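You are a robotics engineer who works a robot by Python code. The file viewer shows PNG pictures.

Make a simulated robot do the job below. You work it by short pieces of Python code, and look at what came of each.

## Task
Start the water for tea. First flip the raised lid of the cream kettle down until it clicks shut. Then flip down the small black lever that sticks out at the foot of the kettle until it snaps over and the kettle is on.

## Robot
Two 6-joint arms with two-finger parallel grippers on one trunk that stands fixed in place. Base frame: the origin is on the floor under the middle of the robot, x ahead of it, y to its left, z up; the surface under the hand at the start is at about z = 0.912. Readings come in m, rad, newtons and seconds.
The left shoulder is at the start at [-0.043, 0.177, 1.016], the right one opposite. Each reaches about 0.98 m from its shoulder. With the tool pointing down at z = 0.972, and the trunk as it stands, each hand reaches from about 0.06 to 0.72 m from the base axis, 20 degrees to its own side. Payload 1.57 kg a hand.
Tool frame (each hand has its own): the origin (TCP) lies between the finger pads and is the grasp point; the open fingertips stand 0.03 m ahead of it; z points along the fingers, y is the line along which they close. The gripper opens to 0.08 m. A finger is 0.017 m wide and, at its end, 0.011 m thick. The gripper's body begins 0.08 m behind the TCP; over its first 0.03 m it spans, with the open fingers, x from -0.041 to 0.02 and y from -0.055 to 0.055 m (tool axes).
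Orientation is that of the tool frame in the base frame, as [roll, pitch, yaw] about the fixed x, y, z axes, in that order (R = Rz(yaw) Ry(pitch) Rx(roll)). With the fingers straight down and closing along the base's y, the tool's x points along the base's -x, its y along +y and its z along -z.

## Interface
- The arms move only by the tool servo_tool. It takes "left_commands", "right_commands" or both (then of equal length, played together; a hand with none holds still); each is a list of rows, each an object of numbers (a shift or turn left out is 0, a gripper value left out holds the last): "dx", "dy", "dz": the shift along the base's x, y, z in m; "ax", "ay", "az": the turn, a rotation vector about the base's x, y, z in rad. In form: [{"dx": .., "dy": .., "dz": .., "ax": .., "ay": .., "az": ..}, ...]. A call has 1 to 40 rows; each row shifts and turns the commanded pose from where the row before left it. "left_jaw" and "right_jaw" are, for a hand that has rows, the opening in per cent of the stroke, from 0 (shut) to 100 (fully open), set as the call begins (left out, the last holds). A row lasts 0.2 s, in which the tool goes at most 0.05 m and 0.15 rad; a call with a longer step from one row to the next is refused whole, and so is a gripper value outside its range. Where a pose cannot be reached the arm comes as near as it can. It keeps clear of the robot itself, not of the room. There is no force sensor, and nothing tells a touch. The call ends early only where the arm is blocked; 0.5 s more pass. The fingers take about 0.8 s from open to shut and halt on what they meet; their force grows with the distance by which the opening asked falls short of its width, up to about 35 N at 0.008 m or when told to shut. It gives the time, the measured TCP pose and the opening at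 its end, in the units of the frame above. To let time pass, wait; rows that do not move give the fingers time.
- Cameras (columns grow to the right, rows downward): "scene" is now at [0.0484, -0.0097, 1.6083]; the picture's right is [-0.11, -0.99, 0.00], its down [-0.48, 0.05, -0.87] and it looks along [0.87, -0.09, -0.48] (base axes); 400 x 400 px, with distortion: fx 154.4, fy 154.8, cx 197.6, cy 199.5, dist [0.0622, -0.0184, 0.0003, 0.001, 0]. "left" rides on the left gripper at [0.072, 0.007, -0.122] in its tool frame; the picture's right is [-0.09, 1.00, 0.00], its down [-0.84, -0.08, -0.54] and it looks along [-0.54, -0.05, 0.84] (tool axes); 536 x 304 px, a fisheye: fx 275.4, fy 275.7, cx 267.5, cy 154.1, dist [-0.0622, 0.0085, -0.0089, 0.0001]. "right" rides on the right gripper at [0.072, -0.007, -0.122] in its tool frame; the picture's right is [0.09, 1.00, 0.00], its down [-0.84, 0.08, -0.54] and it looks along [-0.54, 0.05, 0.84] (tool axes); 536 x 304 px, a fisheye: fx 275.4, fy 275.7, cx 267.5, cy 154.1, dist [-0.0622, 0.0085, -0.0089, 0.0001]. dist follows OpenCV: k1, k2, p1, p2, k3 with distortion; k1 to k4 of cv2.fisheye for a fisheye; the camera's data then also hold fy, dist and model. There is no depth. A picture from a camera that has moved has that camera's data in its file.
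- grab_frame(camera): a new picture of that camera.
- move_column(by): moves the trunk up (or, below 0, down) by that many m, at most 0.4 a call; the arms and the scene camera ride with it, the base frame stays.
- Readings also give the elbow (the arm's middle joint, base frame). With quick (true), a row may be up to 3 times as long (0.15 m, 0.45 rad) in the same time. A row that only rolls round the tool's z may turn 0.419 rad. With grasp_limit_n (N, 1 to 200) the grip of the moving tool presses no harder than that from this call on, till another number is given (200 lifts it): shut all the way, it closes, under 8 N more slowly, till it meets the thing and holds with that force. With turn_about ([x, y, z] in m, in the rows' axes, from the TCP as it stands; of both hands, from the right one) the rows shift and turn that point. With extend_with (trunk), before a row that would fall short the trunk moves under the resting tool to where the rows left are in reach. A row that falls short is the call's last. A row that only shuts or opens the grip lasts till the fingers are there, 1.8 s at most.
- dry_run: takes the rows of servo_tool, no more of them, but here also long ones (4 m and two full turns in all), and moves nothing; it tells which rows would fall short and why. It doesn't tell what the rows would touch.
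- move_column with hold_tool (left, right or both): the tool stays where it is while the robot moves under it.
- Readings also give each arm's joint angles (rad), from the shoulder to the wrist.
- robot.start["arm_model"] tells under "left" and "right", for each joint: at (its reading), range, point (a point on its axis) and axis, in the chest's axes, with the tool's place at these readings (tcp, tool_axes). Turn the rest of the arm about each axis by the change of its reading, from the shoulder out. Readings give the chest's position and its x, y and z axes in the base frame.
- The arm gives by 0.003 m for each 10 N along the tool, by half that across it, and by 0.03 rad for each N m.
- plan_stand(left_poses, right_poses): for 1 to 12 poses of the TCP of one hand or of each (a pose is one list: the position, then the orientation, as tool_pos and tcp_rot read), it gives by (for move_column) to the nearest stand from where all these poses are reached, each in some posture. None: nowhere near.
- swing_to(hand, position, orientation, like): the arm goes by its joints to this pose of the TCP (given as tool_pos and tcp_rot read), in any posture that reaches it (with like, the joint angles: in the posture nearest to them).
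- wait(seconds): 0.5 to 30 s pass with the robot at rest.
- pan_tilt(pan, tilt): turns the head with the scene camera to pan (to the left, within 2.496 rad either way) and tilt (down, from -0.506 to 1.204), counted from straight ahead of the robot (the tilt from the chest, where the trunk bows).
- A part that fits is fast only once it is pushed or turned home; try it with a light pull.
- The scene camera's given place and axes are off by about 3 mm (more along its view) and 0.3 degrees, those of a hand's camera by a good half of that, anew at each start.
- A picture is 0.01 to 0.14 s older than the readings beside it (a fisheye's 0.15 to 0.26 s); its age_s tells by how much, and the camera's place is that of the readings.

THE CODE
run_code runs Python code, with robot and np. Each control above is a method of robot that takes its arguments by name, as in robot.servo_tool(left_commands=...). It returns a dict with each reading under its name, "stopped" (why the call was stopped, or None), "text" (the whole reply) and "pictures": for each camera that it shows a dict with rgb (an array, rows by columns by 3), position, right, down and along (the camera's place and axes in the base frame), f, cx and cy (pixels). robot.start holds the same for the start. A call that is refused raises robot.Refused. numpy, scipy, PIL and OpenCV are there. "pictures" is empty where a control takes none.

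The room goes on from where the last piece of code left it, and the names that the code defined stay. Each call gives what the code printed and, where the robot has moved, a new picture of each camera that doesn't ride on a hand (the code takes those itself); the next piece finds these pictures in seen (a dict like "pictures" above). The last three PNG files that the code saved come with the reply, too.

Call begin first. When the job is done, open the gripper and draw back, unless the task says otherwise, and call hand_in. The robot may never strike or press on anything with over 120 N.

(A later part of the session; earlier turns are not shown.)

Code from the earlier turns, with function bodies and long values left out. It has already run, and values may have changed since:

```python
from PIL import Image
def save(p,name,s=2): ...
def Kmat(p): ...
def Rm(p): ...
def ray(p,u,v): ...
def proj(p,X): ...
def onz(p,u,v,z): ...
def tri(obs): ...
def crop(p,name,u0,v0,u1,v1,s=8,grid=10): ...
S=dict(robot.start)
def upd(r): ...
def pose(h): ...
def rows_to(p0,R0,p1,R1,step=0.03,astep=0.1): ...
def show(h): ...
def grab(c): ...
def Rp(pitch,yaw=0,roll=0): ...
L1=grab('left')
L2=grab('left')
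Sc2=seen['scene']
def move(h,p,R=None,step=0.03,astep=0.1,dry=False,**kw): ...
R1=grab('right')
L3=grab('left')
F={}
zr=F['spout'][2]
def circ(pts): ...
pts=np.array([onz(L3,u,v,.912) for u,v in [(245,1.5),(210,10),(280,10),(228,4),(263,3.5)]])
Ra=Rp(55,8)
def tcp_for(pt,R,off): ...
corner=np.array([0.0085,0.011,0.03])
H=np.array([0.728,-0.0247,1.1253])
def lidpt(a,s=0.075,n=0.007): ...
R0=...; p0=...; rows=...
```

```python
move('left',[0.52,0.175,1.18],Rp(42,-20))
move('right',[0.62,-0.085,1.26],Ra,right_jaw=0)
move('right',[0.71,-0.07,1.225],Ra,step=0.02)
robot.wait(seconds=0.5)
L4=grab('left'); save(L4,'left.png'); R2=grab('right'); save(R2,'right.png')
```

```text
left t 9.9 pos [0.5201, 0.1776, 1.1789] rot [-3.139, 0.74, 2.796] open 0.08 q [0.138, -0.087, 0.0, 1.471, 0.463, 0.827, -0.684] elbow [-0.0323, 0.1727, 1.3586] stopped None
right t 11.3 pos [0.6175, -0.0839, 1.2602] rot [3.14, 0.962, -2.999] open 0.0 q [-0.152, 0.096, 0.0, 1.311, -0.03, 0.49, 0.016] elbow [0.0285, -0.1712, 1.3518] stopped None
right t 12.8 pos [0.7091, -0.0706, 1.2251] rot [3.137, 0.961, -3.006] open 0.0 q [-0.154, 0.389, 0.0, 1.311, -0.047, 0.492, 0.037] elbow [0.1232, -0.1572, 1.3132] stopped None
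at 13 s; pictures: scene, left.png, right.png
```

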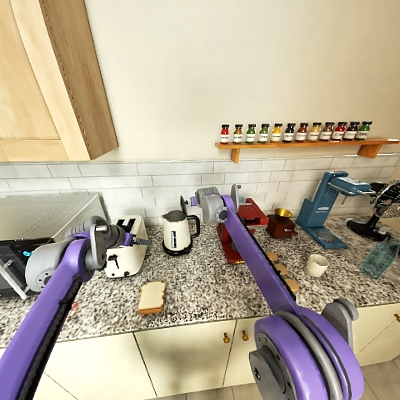

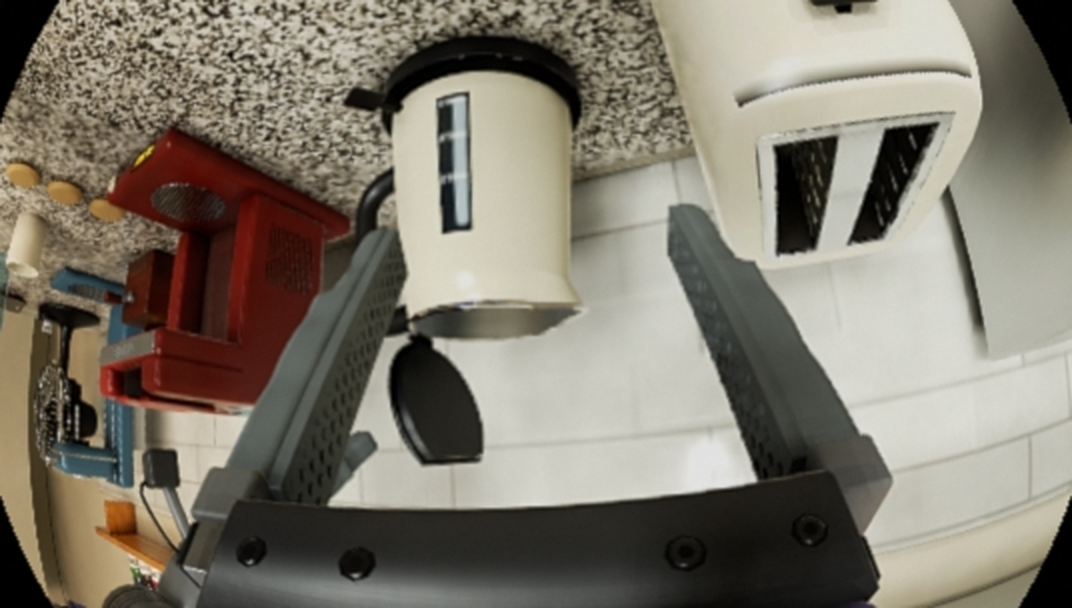

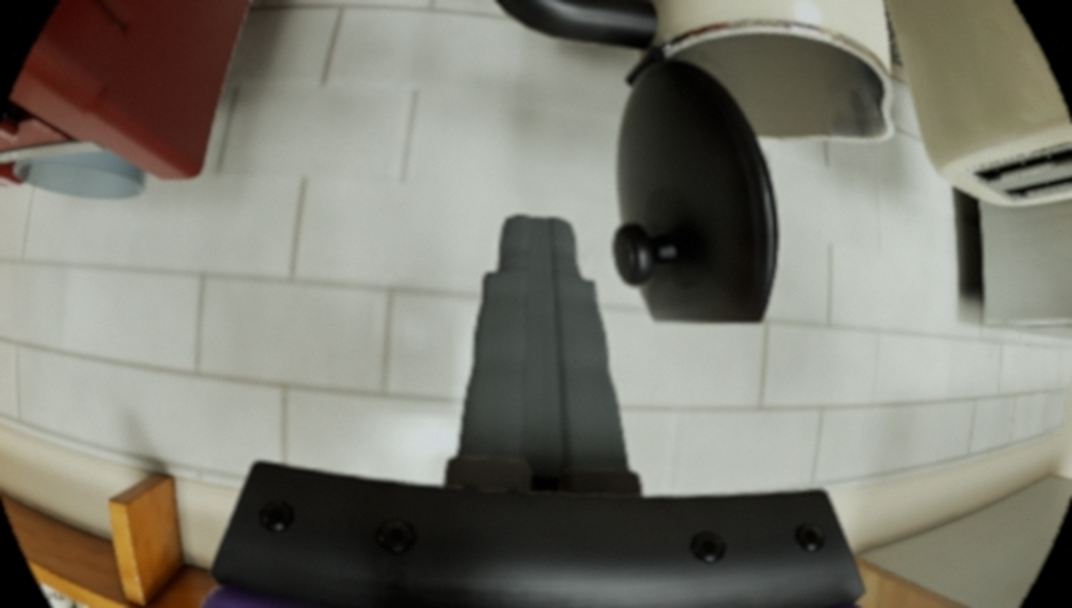

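```python
for k in ['lidnear','lidfar','hnear','hfar','knob']: print(k,proj(R2,F[k]),proj(L4,F[k]))
print('knob',tri([(L2,199,179.5),(R1,308,178),(R2,317,127)]))
print('knob base',tri([(L2,208,177),(R2,338,125)]))
print('lidnear',tri([(L3,218,249),(R2,381,161),(L4,210.5,232)]))
print('lidfar',tri([(L3,232,241.5),(R2,325.5,160.5),(L4,241,230.5)]))
p,R=pose('right')
tipc=[p+R.apply([a,b,.03]) for a in(-.0085,.0085) for b in(-.011,.011)]
print(np.array(tipc),proj(R2,tipc),proj(L4,tipc))
crop(R2,'a.png',235,0,400,175,6)
crop(L4,'b.png',160,140,300,250,7)
```

```text
lidnear [[379.6398 160.0713]] [[211.0302 232.757 ]]
lidfar [[328.2143 158.5023]] [[240.0634 230.2674]]
hnear [[326.1866  23.7516]] [[205.4892 168.2196]]
hfar [[315.1836  38.8689]] [[215.8413 171.4578]]
knob [[322.5937 128.5599]] [[209.1017 219.5927]]
knob (array([ 0.7495, -0.0255,  1.2067]), [array([-0.3, -0.5]), array([-2.1,  0.3]), array([4.6, 0.7])])
knob base (array([ 0.7505, -0.0125,  1.2034]), [array([ 0.1, -0.2]), array([-0.3,  0.4])])
lidnear (array([0.7145, 0.0029, 1.2272]), [array([-0.1, -0. ]), array([ 0.1, -1.3]), array([0.1, 0.6])])
lidfar (array([0.8044, 0.0021, 1.2271]), [array([-0.1, -0. ]), array([ 0.1, -0.7]), array([0.1, 0.4])])
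[[ 0.7398 -0.0774  1.2149]
 [ 0.7367 -0.0556  1.2149]
 [ 0.7302 -0.0787  1.2009]
 [ 0.7271 -0.0569  1.201 ]] [[248.6709 130.3639]
 [283.8656 133.2673]
 [250.3863 105.2688]
 [287.233  108.4404]] [[180.3135 224.8046]
 [188.9696 224.7328]
 [175.582  216.2971]
 [184.1479 215.9474]]
at 13 s; pictures: a.png, b.png
```

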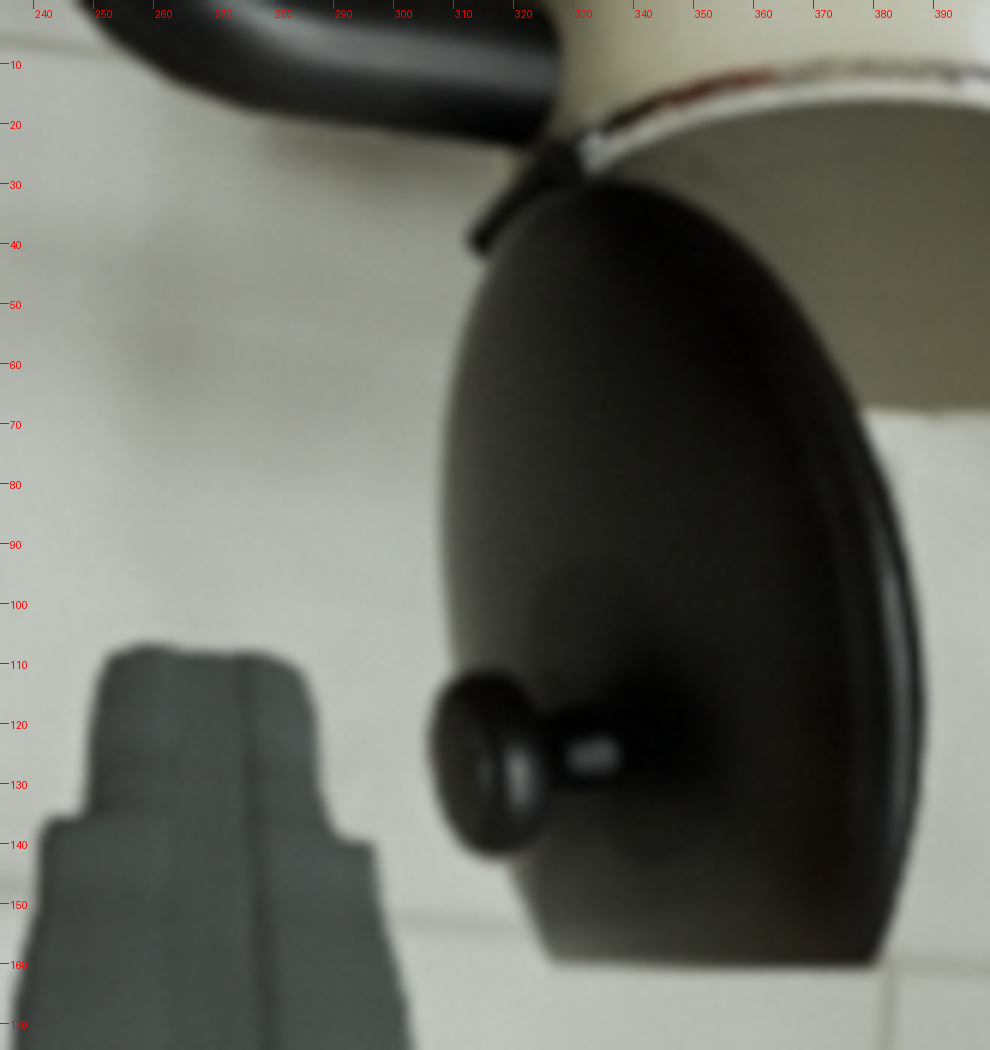

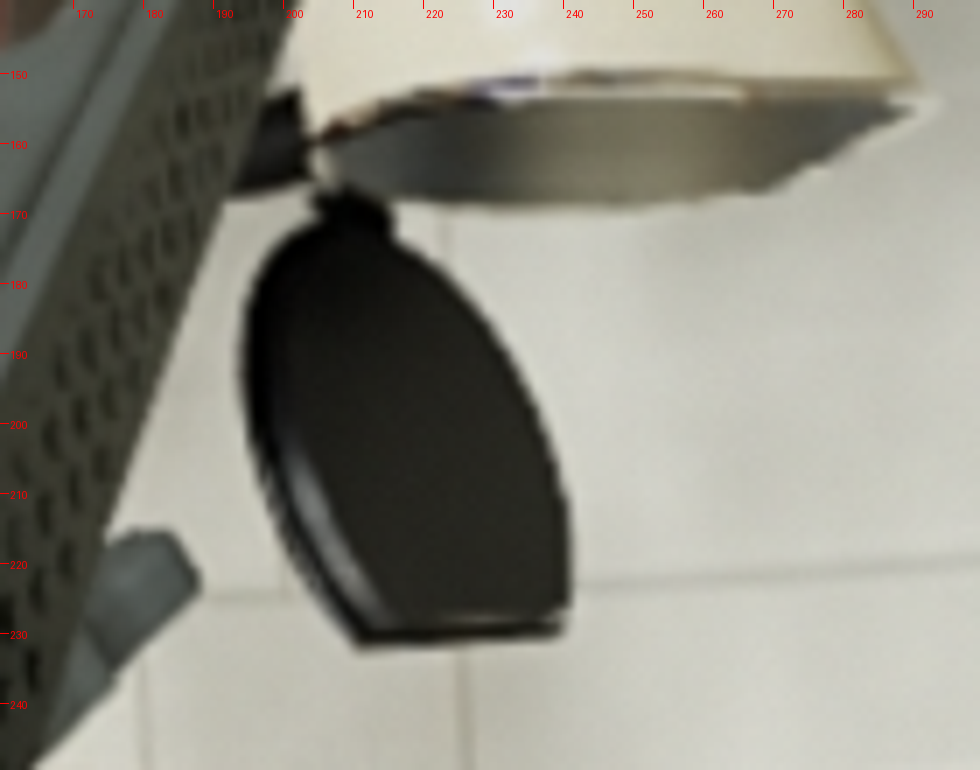

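```python
H=np.array([0.725,-0.0247,1.1253])
def path(h,pts,R,**kw):
    p0,R0=pose(h); rows=[]
    for p in pts:
        rows+=rows_to(p0,R0,p,R,0.05,0.15); p0,R0=np.array(p),R
    r=upd(robot.servo_tool(**{h+'_commands':rows},**kw))
    if r['stopped'] or 'short' in r['text'] or 'block' in r['text']: print(r['text'])
    show(h); return r
def arc(angs): return [tcp_for(lidpt(a,0.078,0.006),Ra,corner) for a in angs]
path('right',arc([104,98,92,87,83,80,77,74,71,68,65,62,59,56,53,50,47,45]),Ra)
robot.wait(seconds=0.5)
L5=grab('left'); save(L5,'left.png'); R3=grab('right'); save(R3,'right.png')
```

```text
right t 17.3 pos [0.7083, 0.0125, 1.2078] rot [3.139, 0.961, -3.004] open 0.0 q [-0.3, 0.443, 0.0, 1.34, -0.311, 0.518, 0.337] elbow [0.134, -0.1366, 1.3056] stopped None
at 18 s; pictures: scene, left.png, right.png
```

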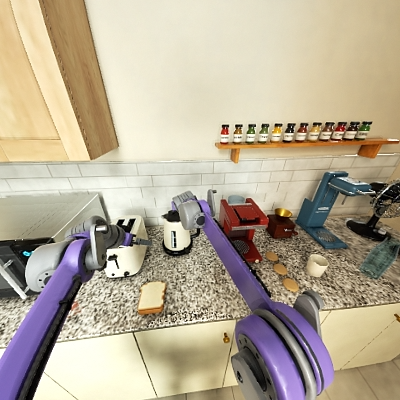

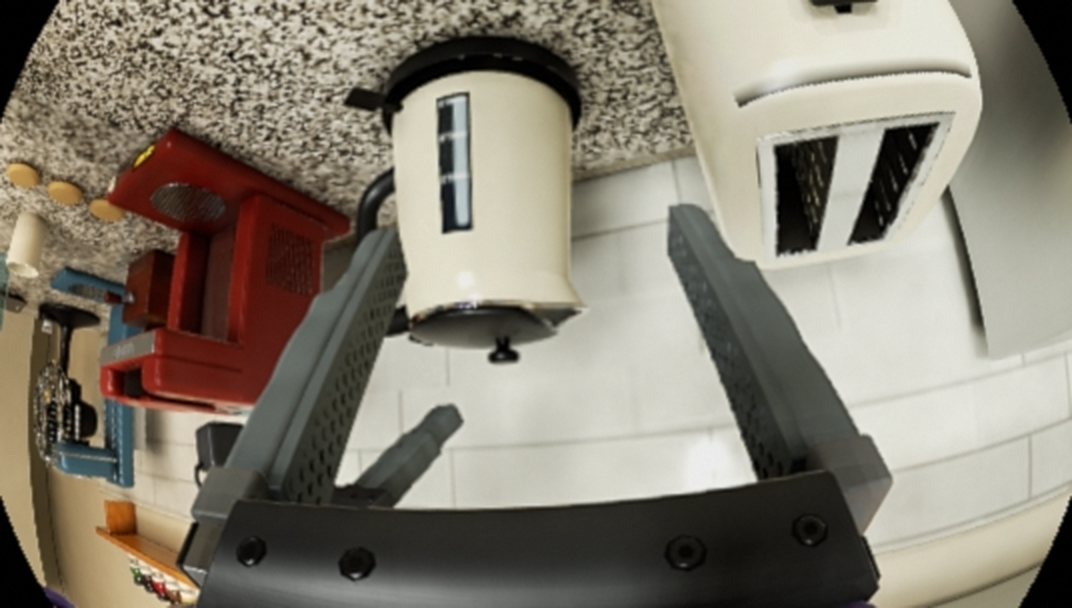

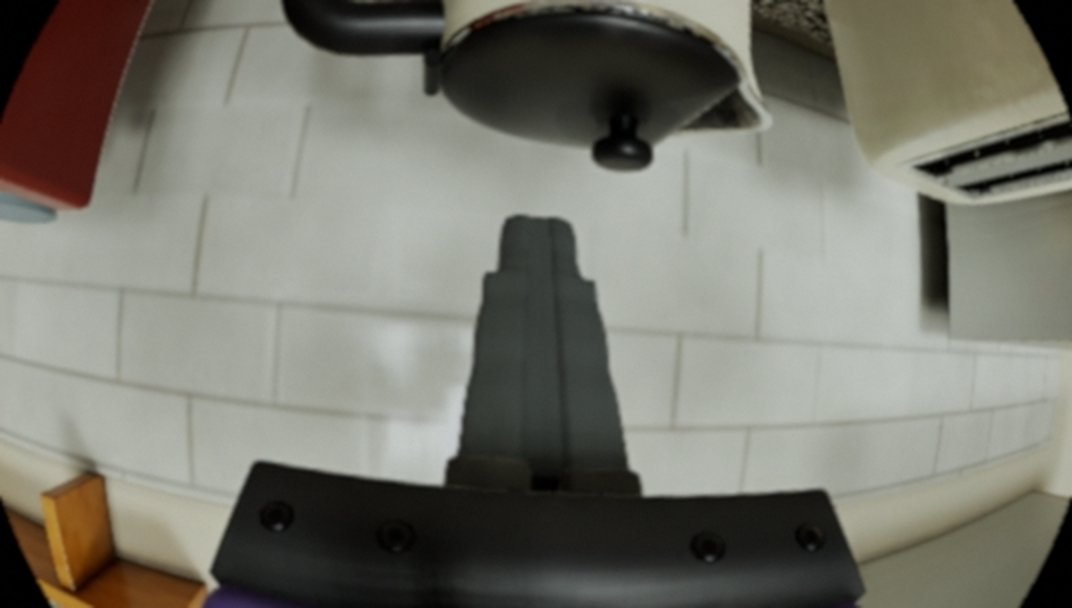

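```python
crop(L5,'a.png',190,135,305,195,9)
crop(R3,'b.png',200,0,395,100,6)
k,e=tri([(L5,251.5,178.5),(R3,311.5,76.5)]); print(k,e)
for kk in [k,np.array([0.75,-0.0255,1.2067])]:
    d=kk-H; print(np.degrees(np.arctan2(d[2],d[1])),np.hypot(d[1],d[2]))
```

```text
[0.7587 0.0503 1.1495] [array([0.2, 0.5]), array([-0.1, -1.1])]
17.883041813922407 0.07884042505603325
90.56308535519534 0.0814039311090074
at 18 s; pictures: a.png, b.png
```

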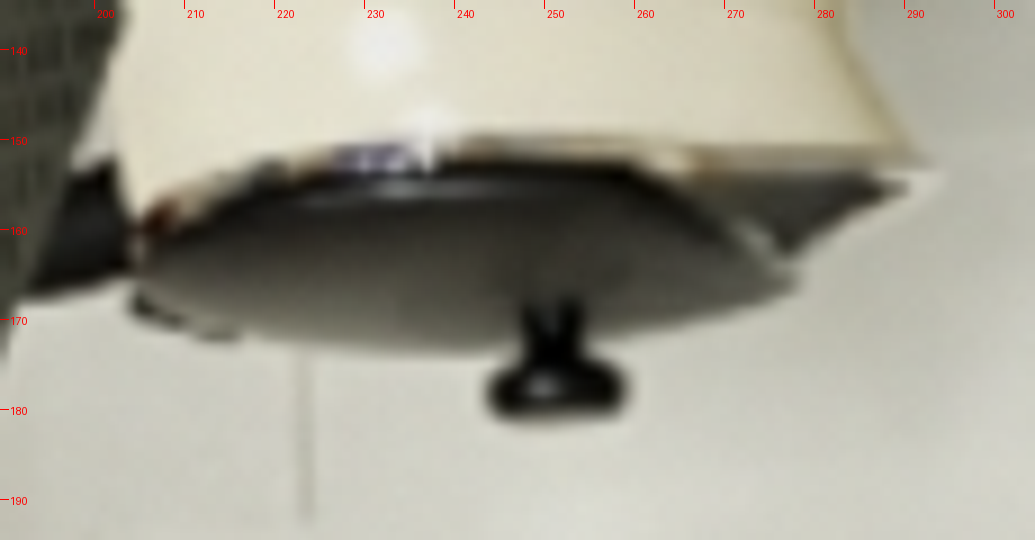

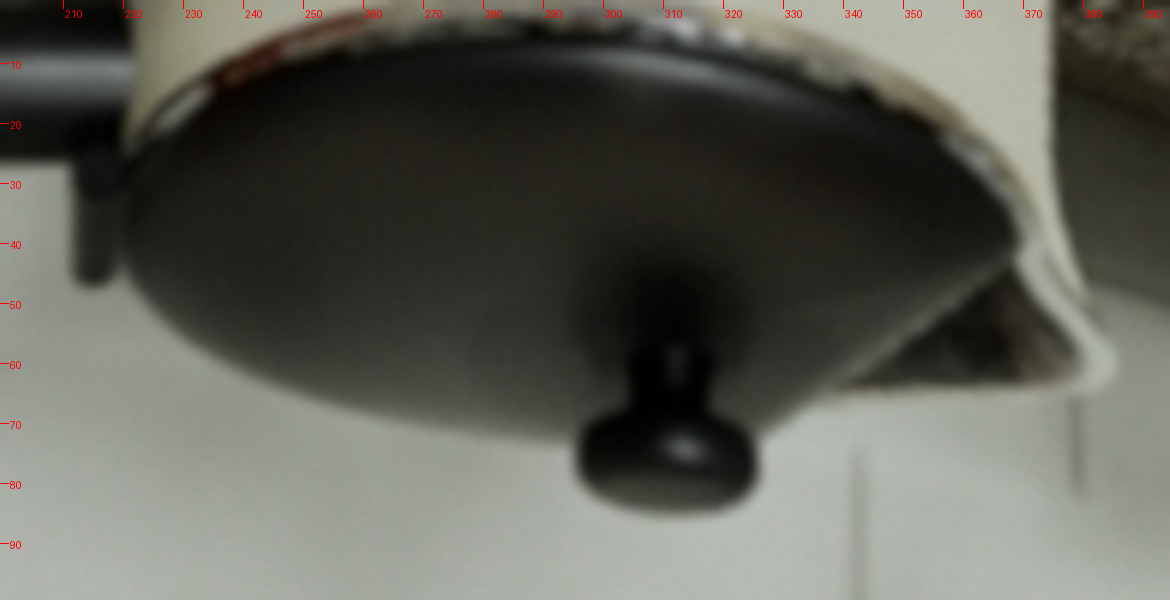

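```python
edge=np.array([0.0085,0,0.03])
move('right',tcp_for([0.756,0.0503,1.180],Ra,edge),Ra,step=0.015)
move('right',tcp_for([0.756,0.0503,1.160],Ra,edge),Ra,step=0.008)
robot.wait(seconds=0.5)
L6=grab('left'); R4=grab('right')
crop(L6,'a.png',190,135,305,215,9); crop(R4,'b.png',150,40,395,180,5)
p,R=pose('right'); print(p+R.apply(edge))
```

```text
right t 19.0 pos [0.7367, 0.0477, 1.2027] rot [-3.128, 0.959, -2.997] open 0.0 q [-0.346, 0.599, 0.0, 1.257, -0.389, 0.539, 0.419] elbow [0.1755, -0.1106, 1.2766] stopped None
right t 20.0 pos [0.7349, 0.0471, 1.1849] rot [3.137, 0.961, -3.005] open 0.0 q [-0.339, 0.578, 0.0, 1.326, -0.36, 0.532, 0.394] elbow [0.1659, -0.1158, 1.2797] stopped None
[0.7544 0.0499 1.1608]
at 20 s; pictures: scene, a.png, b.png
```

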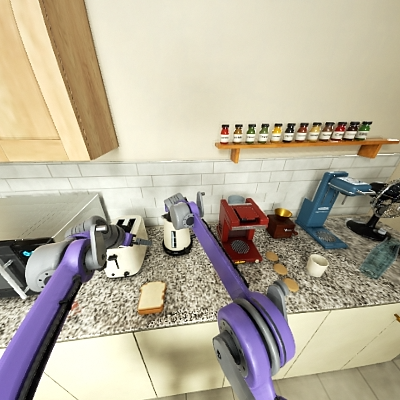

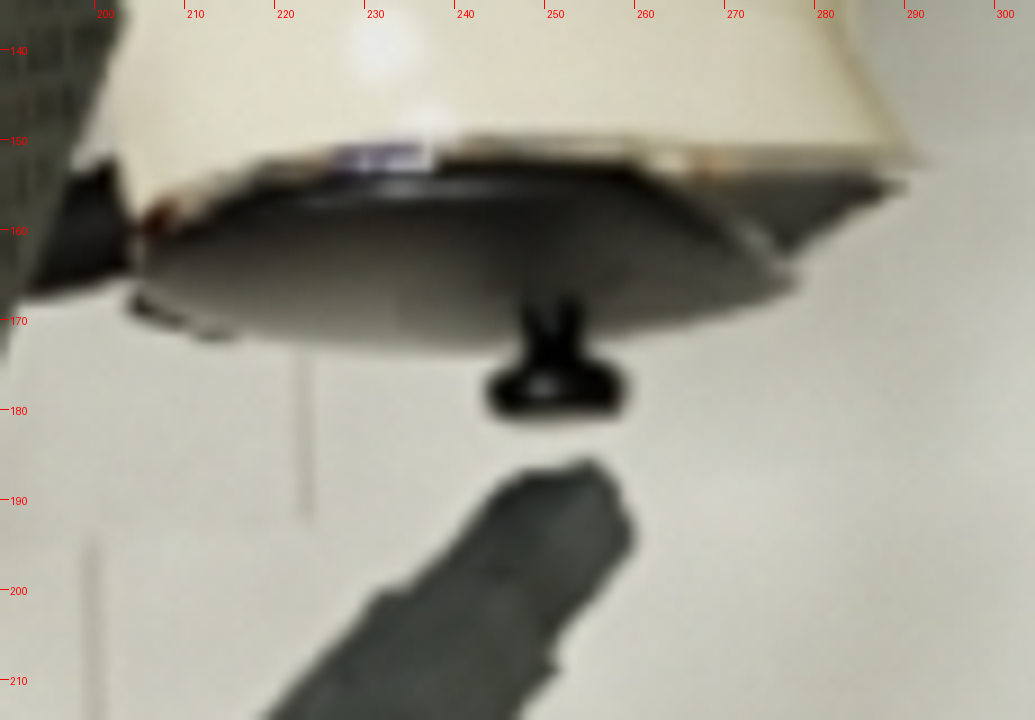

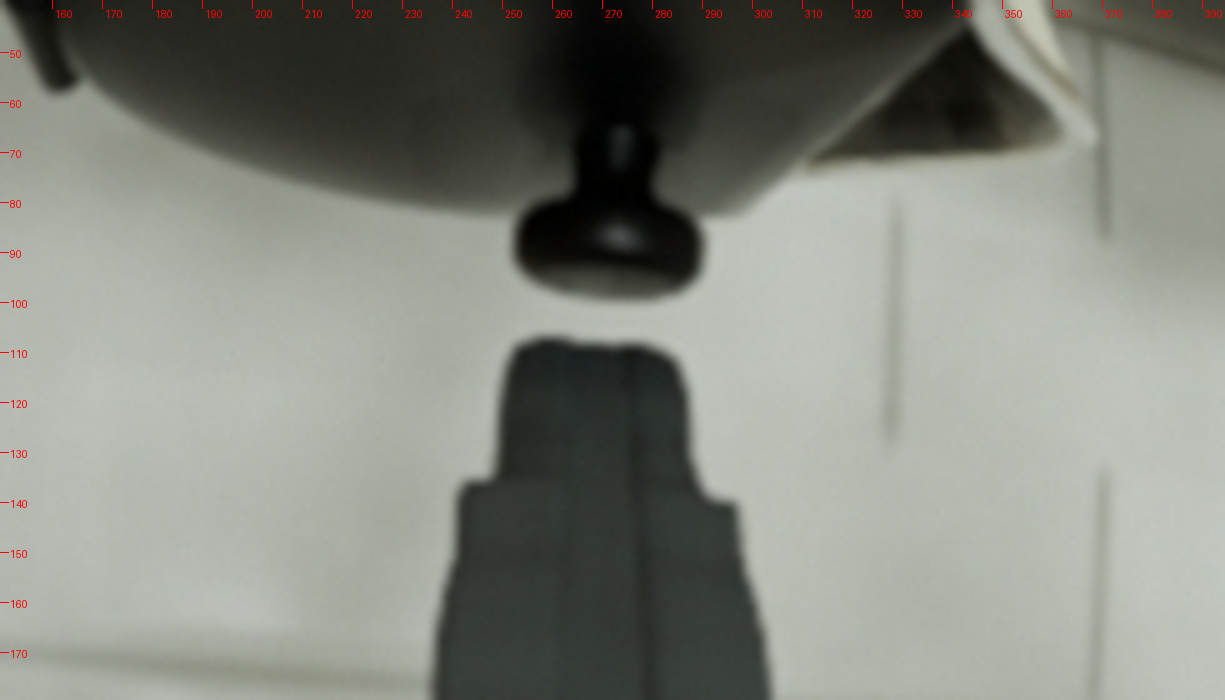

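```python
def step(h,**d):
    r=upd(robot.servo_tool(**{h+'_commands':[d,{},{}]}))
    if r['stopped'] or 'short' in r['text'] or 'block' in r['text']: print(r['text'])
    return r
step('right',dx=0.002,dy=0.001,dz=-0.004); p,R=pose('right'); print(p+R.apply(edge))
ims=[]
for i in range(6):
    step('right',dz=-0.001); p,R=pose('right'); print(i,p+R.apply(edge),S['right_tcp_rot'])
    ims.append(grab('left')['rgb'][145:205,200:300])
im=np.vstack([np.hstack(ims[:3]),np.hstack(ims[3:])]); Image.fromarray(im).resize((im.shape[1]*5,im.shape[0]*5),Image.BICUBIC).save('a.png')
R5=grab('right');crop(R5,'b.png',150,40,395,180,5)
```

```text
[0.7575 0.0525 1.1559]
0 [0.7571 0.0515 1.1556] [3.137, 0.961, -3.005]
1 [0.7569 0.0506 1.1549] [3.137, 0.961, -3.005]
2 [0.7571 0.052  1.1536] [3.137, 0.961, -3.005]
3 [0.757  0.0521 1.1535] [3.137, 0.961, -3.003]
4 [0.7572 0.0521 1.1535] [3.136, 0.964, -3.002]
5 [0.757  0.052  1.1534] [3.136, 0.965, -3.002]
at 25 s; pictures: scene, a.png, b.png
```

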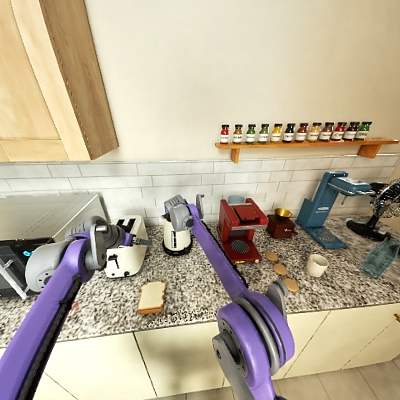

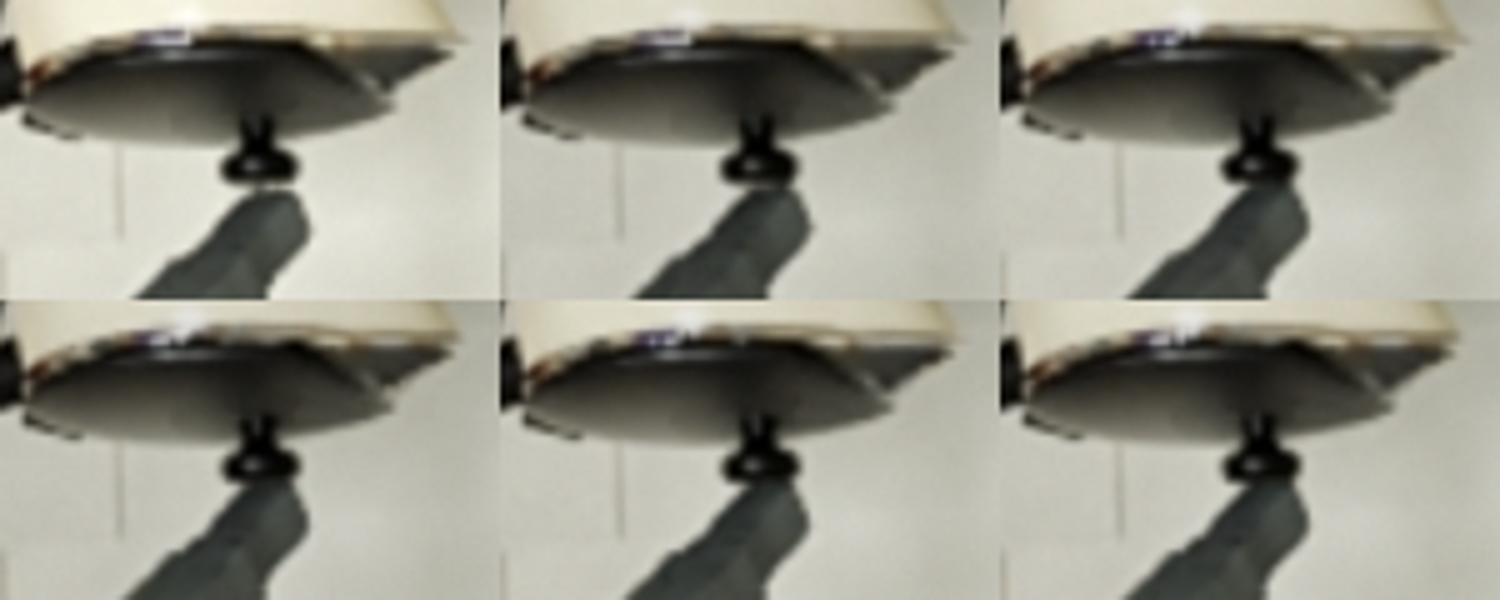

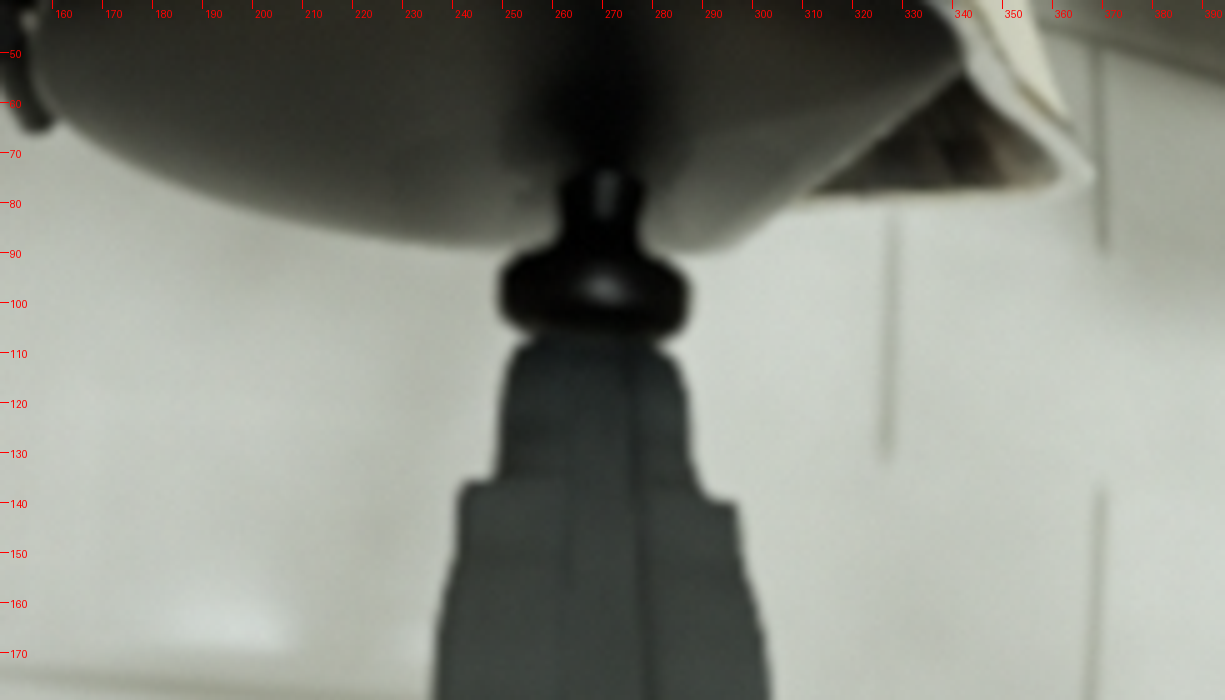

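```python
step('right',dz=0.012)
move('right',[0.70,0.035,1.22],Ra,step=0.02)
L7=grab('left')
Rb=Rp(25,30)
C=np.array([0.758,0.038,0]); tipc=np.array([0.6497,-0.0259,0]); ur=(tipc-C)/np.linalg.norm(tipc-C)
def levpt(r,z): return C+ur*r+[0,0,z]
move('right',[0.60,-0.04,1.17],Rp(40,20))
move('right',tcp_for(levpt(0.122,1.03),Rb,edge),Rb,step=0.02)
move('right',tcp_for(levpt(0.118,0.975),Rb,edge),Rb,step=0.012)
robot.wait(seconds=0.5)
L8=grab('left'); save(L8,'left.png'); R6=grab('right'); save(R6,'right.png')
p,R=pose('right'); print(p+R.apply(edge))
```

```text
right t 27.2 pos [0.7, 0.0345, 1.2198] rot [3.136, 0.958, -3.003] open 0.0 q [-0.342, 0.447, 0.0, 1.297, -0.365, 0.534, 0.401] elbow [0.1326, -0.1269, 1.3069] stopped None
right t 28.7 pos [0.6, -0.0392, 1.171] rot [-3.137, 0.703, -2.788] open 0.0 q [-0.187, 0.18, 0.0, 1.431, 0.124, 0.764, -0.232] elbow [0.056, -0.1639, 1.3465] stopped None
right t 30.6 pos [0.6494, -0.0257, 1.0605] rot [-3.14, 0.433, -2.617] open 0.0 q [-0.18, 0.522, 0.0, 1.517, 0.14, 1.047, -0.394] elbow [0.1611, -0.1472, 1.2898] stopped None
right t 32.1 pos [0.649, -0.0264, 1.007] rot [-3.14, 0.436, -2.62] open 0.0 q [-0.176, 0.55, 0.0, 1.672, 0.143, 1.045, -0.396] elbow [0.1663, -0.1434, 1.2847] stopped None
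[ 0.6533 -0.024   0.9762]
at 33 s; pictures: scene, left.png, right.png
```

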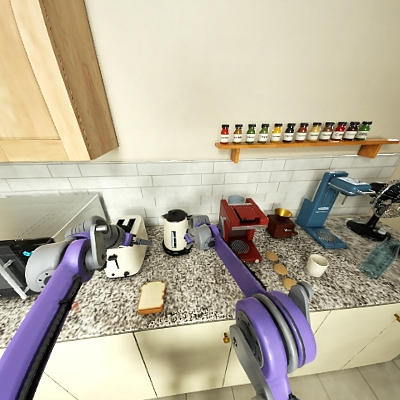

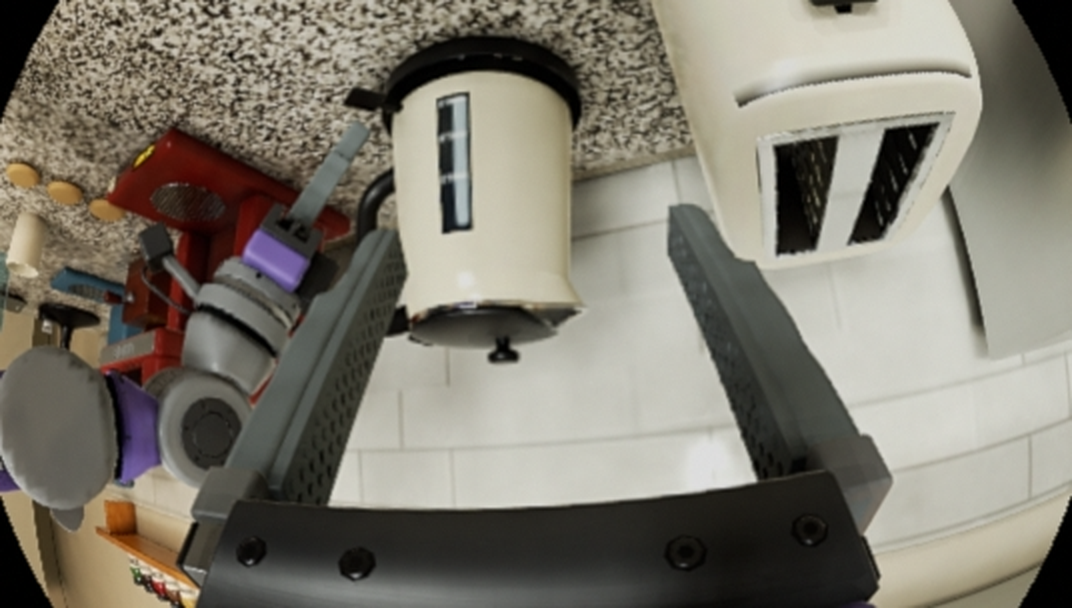

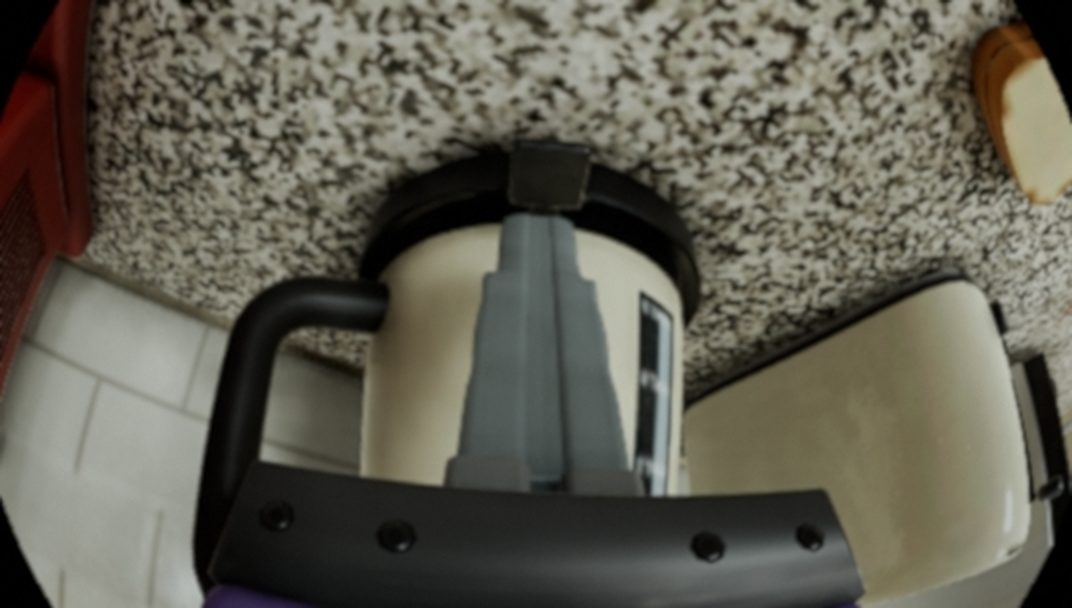

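```python
crop(R6,'a.png',230,55,320,135,10); crop(L8,'b.png',155,20,225,85,13)
print(tri([(R6,256,72.5),(L3,176.5,24.5),(L2,200.5,24.5)]))
print(tri([(R6,295,74),(L3,188,16),(L2,209.5,18)]))
print(tri([(R6,255,103),(L3,191,32.5)]))
print(tri([(R6,292,104),(L3,204,25)]))
```

```text
(array([ 0.6549, -0.0351,  0.949 ]), [array([ 2.4, -3.7]), array([0.2, 0.9]), array([-0.1,  0.9])])
(array([ 0.6421, -0.015 ,  0.95  ]), [array([ 0.1, -1.9]), array([0.1, 1.1]), array([ 0.3, -0.2])])
(array([ 0.6788, -0.0213,  0.9506]), [array([ 1.1, -3.8]), array([0.6, 1.9])])
(array([0.6646, 0.0007, 0.9515]), [array([ 0.5, -1.9]), array([0.4, 1. ])])
at 33 s; pictures: a.png, b.png
```

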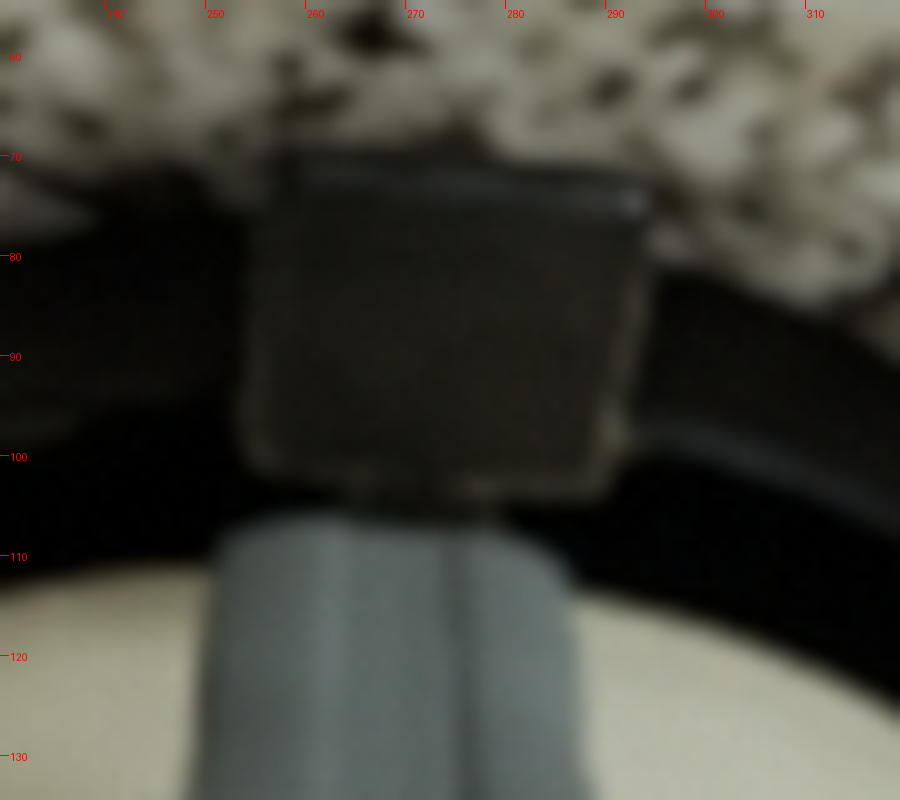

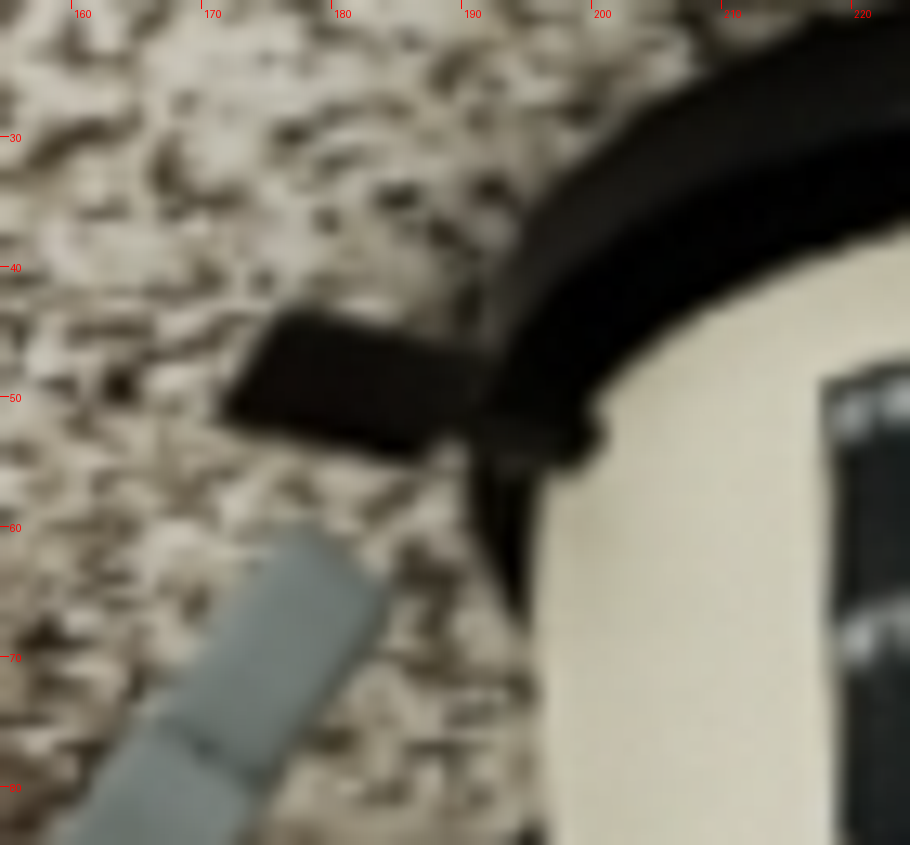

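```python
r=upd(robot.servo_tool(right_commands=[dict(dx=0.003,dy=0.004,dz=-0.006),dict(dz=-0.006),dict(dz=-0.005),dict(dz=-0.004),{},{}]))
p,R=pose('right'); print(p+R.apply(edge))
def sheet(ims,name,cols=3,s=6):
    while len(ims)%cols: ims=ims+[np.zeros_like(ims[0])]
    im=np.vstack([np.hstack(ims[i:i+cols]) for i in range(0,len(ims),cols)])
    im=(255*(im/255.)**0.7).astype(np.uint8)
    Image.fromarray(im).resize((im.shape[1]*s,im.shape[0]*s),Image.BICUBIC).save(name)
ims=[]
for i in range(6):
    step('right',dz=-0.002); p,R=pose('right'); print(i,p+R.apply(edge),S['right_tcp_rot'])
    ims.append(grab('left')['rgb'][15:75,160:235])
sheet(ims,'a.png')
R7=grab('right');save(R7,'right.png')
```

```text
[ 0.6577 -0.0196  0.9556]
0 [ 0.6586 -0.0191  0.9522] [-3.14, 0.437, -2.621]
1 [ 0.659  -0.0197  0.95  ] [-3.14, 0.437, -2.621]
2 [ 0.6581 -0.0191  0.9489] [-3.14, 0.437, -2.621]
3 [ 0.6586 -0.0197  0.9478] [-3.14, 0.435, -2.621]
4 [ 0.6581 -0.0197  0.9446] [-3.14, 0.438, -2.619]
5 [ 0.6577 -0.0198  0.9422] [-3.14, 0.438, -2.619]
at 38 s; pictures: scene, a.png, right.png
```

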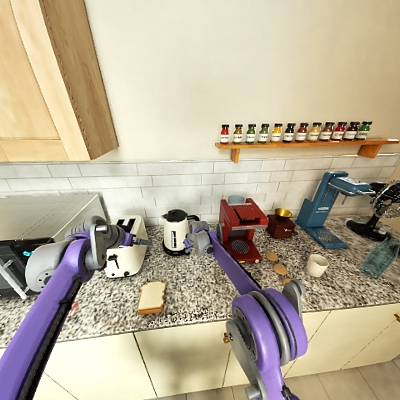

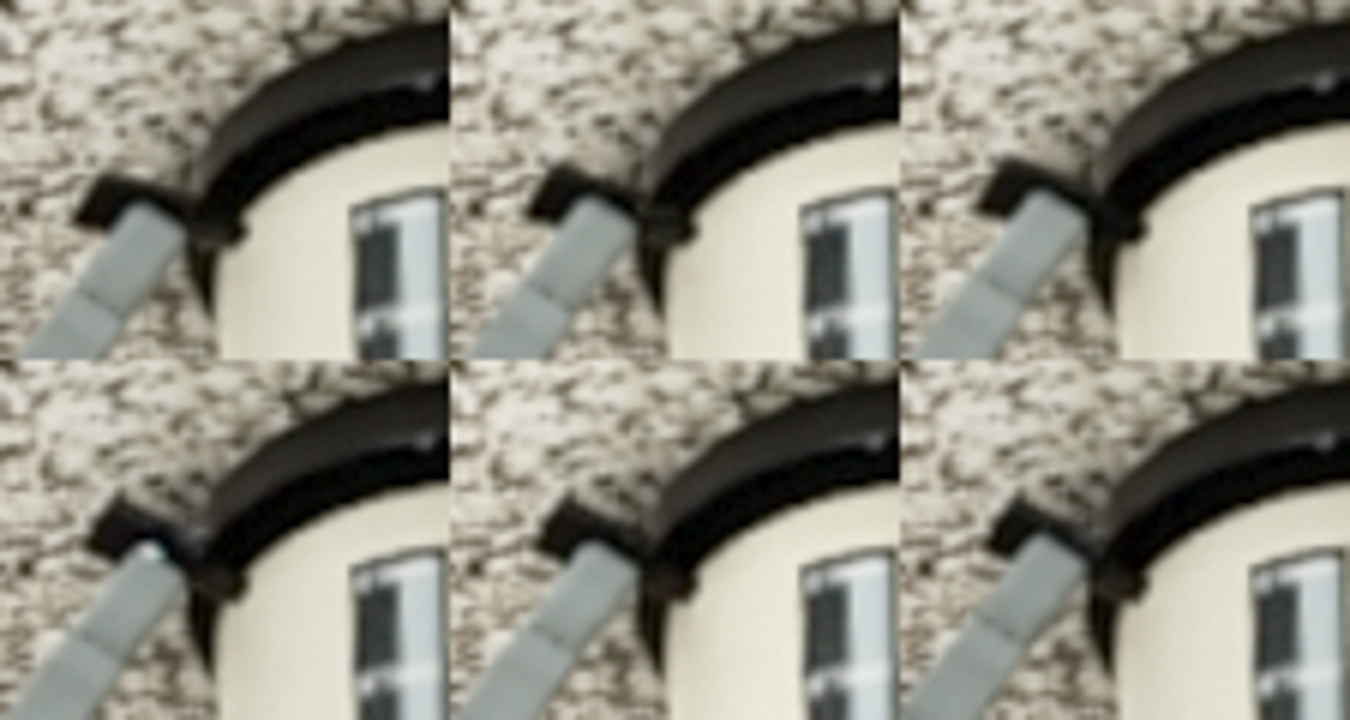

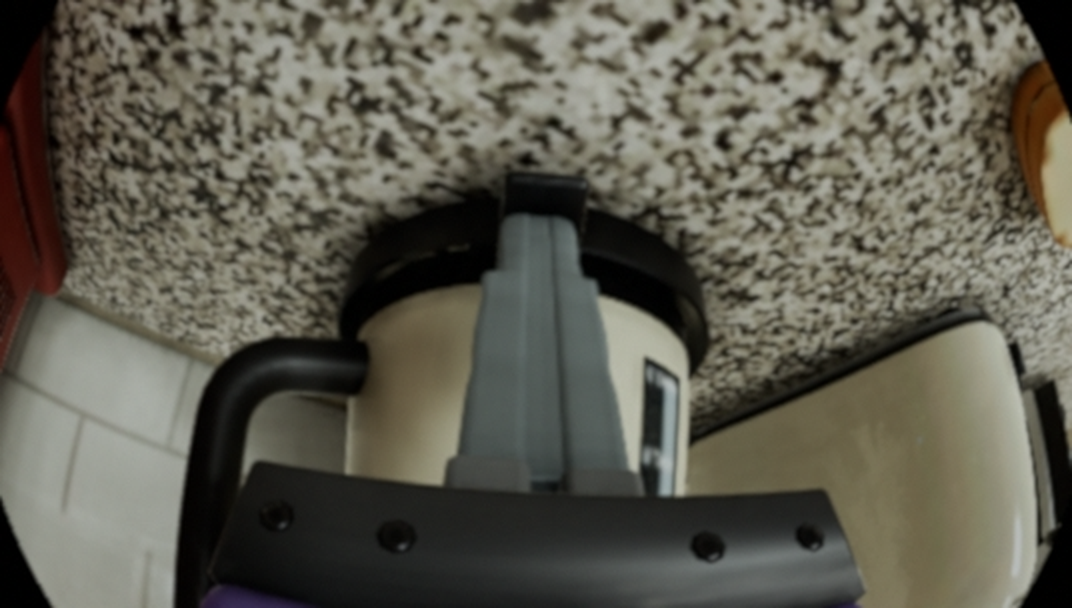

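```python
r=upd(robot.servo_tool(right_commands=[dict(dz=0.008),dict(dz=0.012,dx=-0.003,dy=-0.002),dict(dz=0.015,dx=-0.003,dy=-0.002),dict(dz=0.015),{},{}]))
show('right'); robot.wait(seconds=1)
L9=grab('left'); R8=grab('right')
crop(L9,'a.png',155,15,235,85,11); save(R8,'right.png'); save(L9,'left.png')
```

```text
right t 39.3 pos [0.6483, -0.0267, 1.0247] rot [-3.14, 0.435, -2.618] open 0.0 q [-0.178, 0.532, 0.0, 1.625, 0.141, 1.047, -0.394] elbow [0.1629, -0.1467, 1.2901] stopped None
at 40 s; pictures: scene, a.png, right.png, left.png
```

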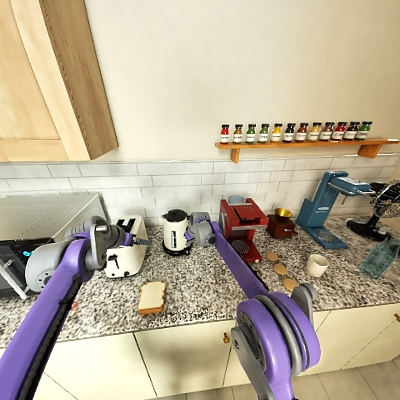

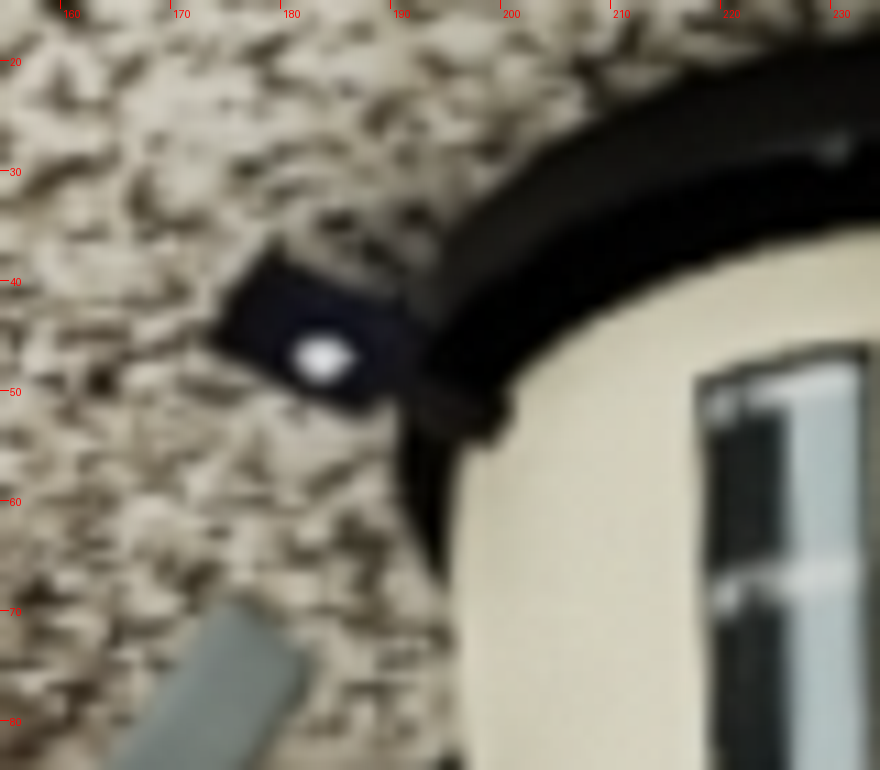

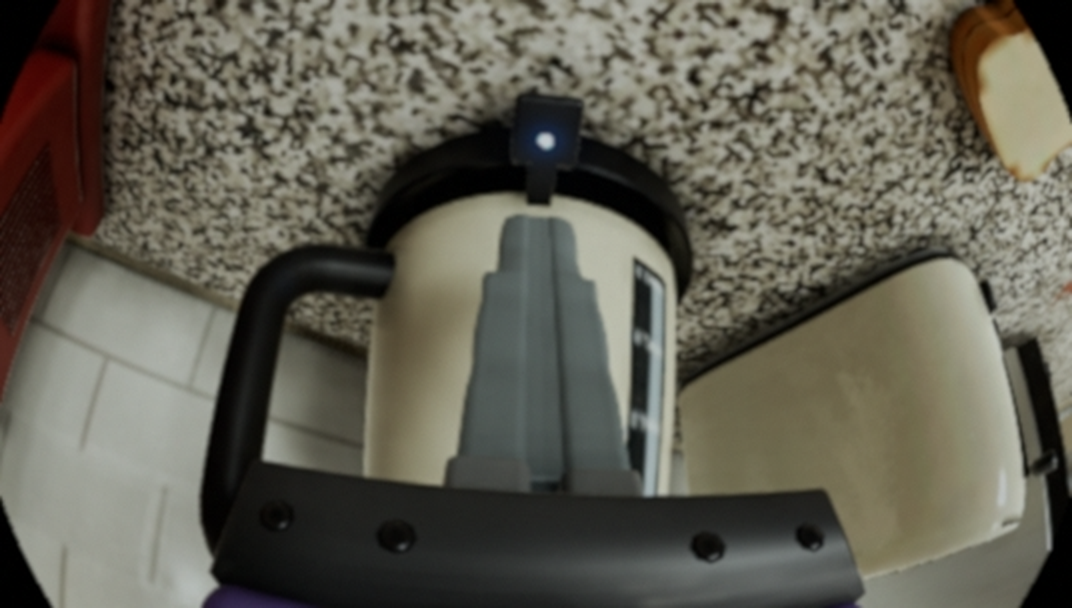

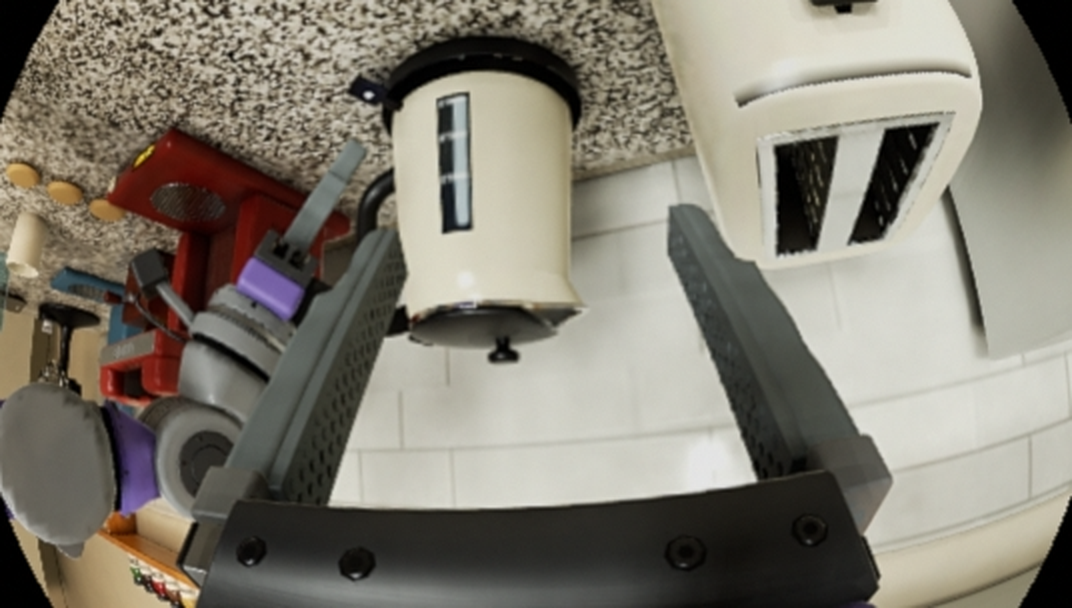

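```python
move('right',[0.57,-0.07,1.13],Rp(25,20))
move('right',[0.46,-0.13,1.26],Rp(20,10),right_jaw=100)
move('left',[0.44,0.17,1.26],Rp(30,-15))
robot.wait(seconds=2)
L10=grab('left'); R9=grab('right'); save(L10,'left.png'); save(R9,'right.png')
crop(grab('scene'),'a.png',150,188,210,262,10)
```

```text
right t 41.8 pos [0.5694, -0.0704, 1.1312] rot [3.141, 0.439, -2.799] open 0.0 q [-0.154, 0.222, 0.0, 1.449, 0.075, 1.023, -0.222] elbow [0.0701, -0.1658, 1.3362] stopped None
right t 43.5 pos [0.4601, -0.1285, 1.2572] rot [3.135, 0.345, -2.967] open 0.0799 q [-0.089, -0.007, 0.0, 1.066, 0.028, 1.108, -0.098] elbow [-0.0057, -0.1749, 1.3578] stopped None
left t 44.8 pos [0.4393, 0.1703, 1.26] rot [3.141, 0.521, 2.883] open 0.08 q [0.068, -0.182, 0.0, 1.117, 0.204, 0.963, -0.4] elbow [-0.0634, 0.1735, 1.3616] stopped None
at 47 s; pictures: scene, left.png, right.png, a.png
```

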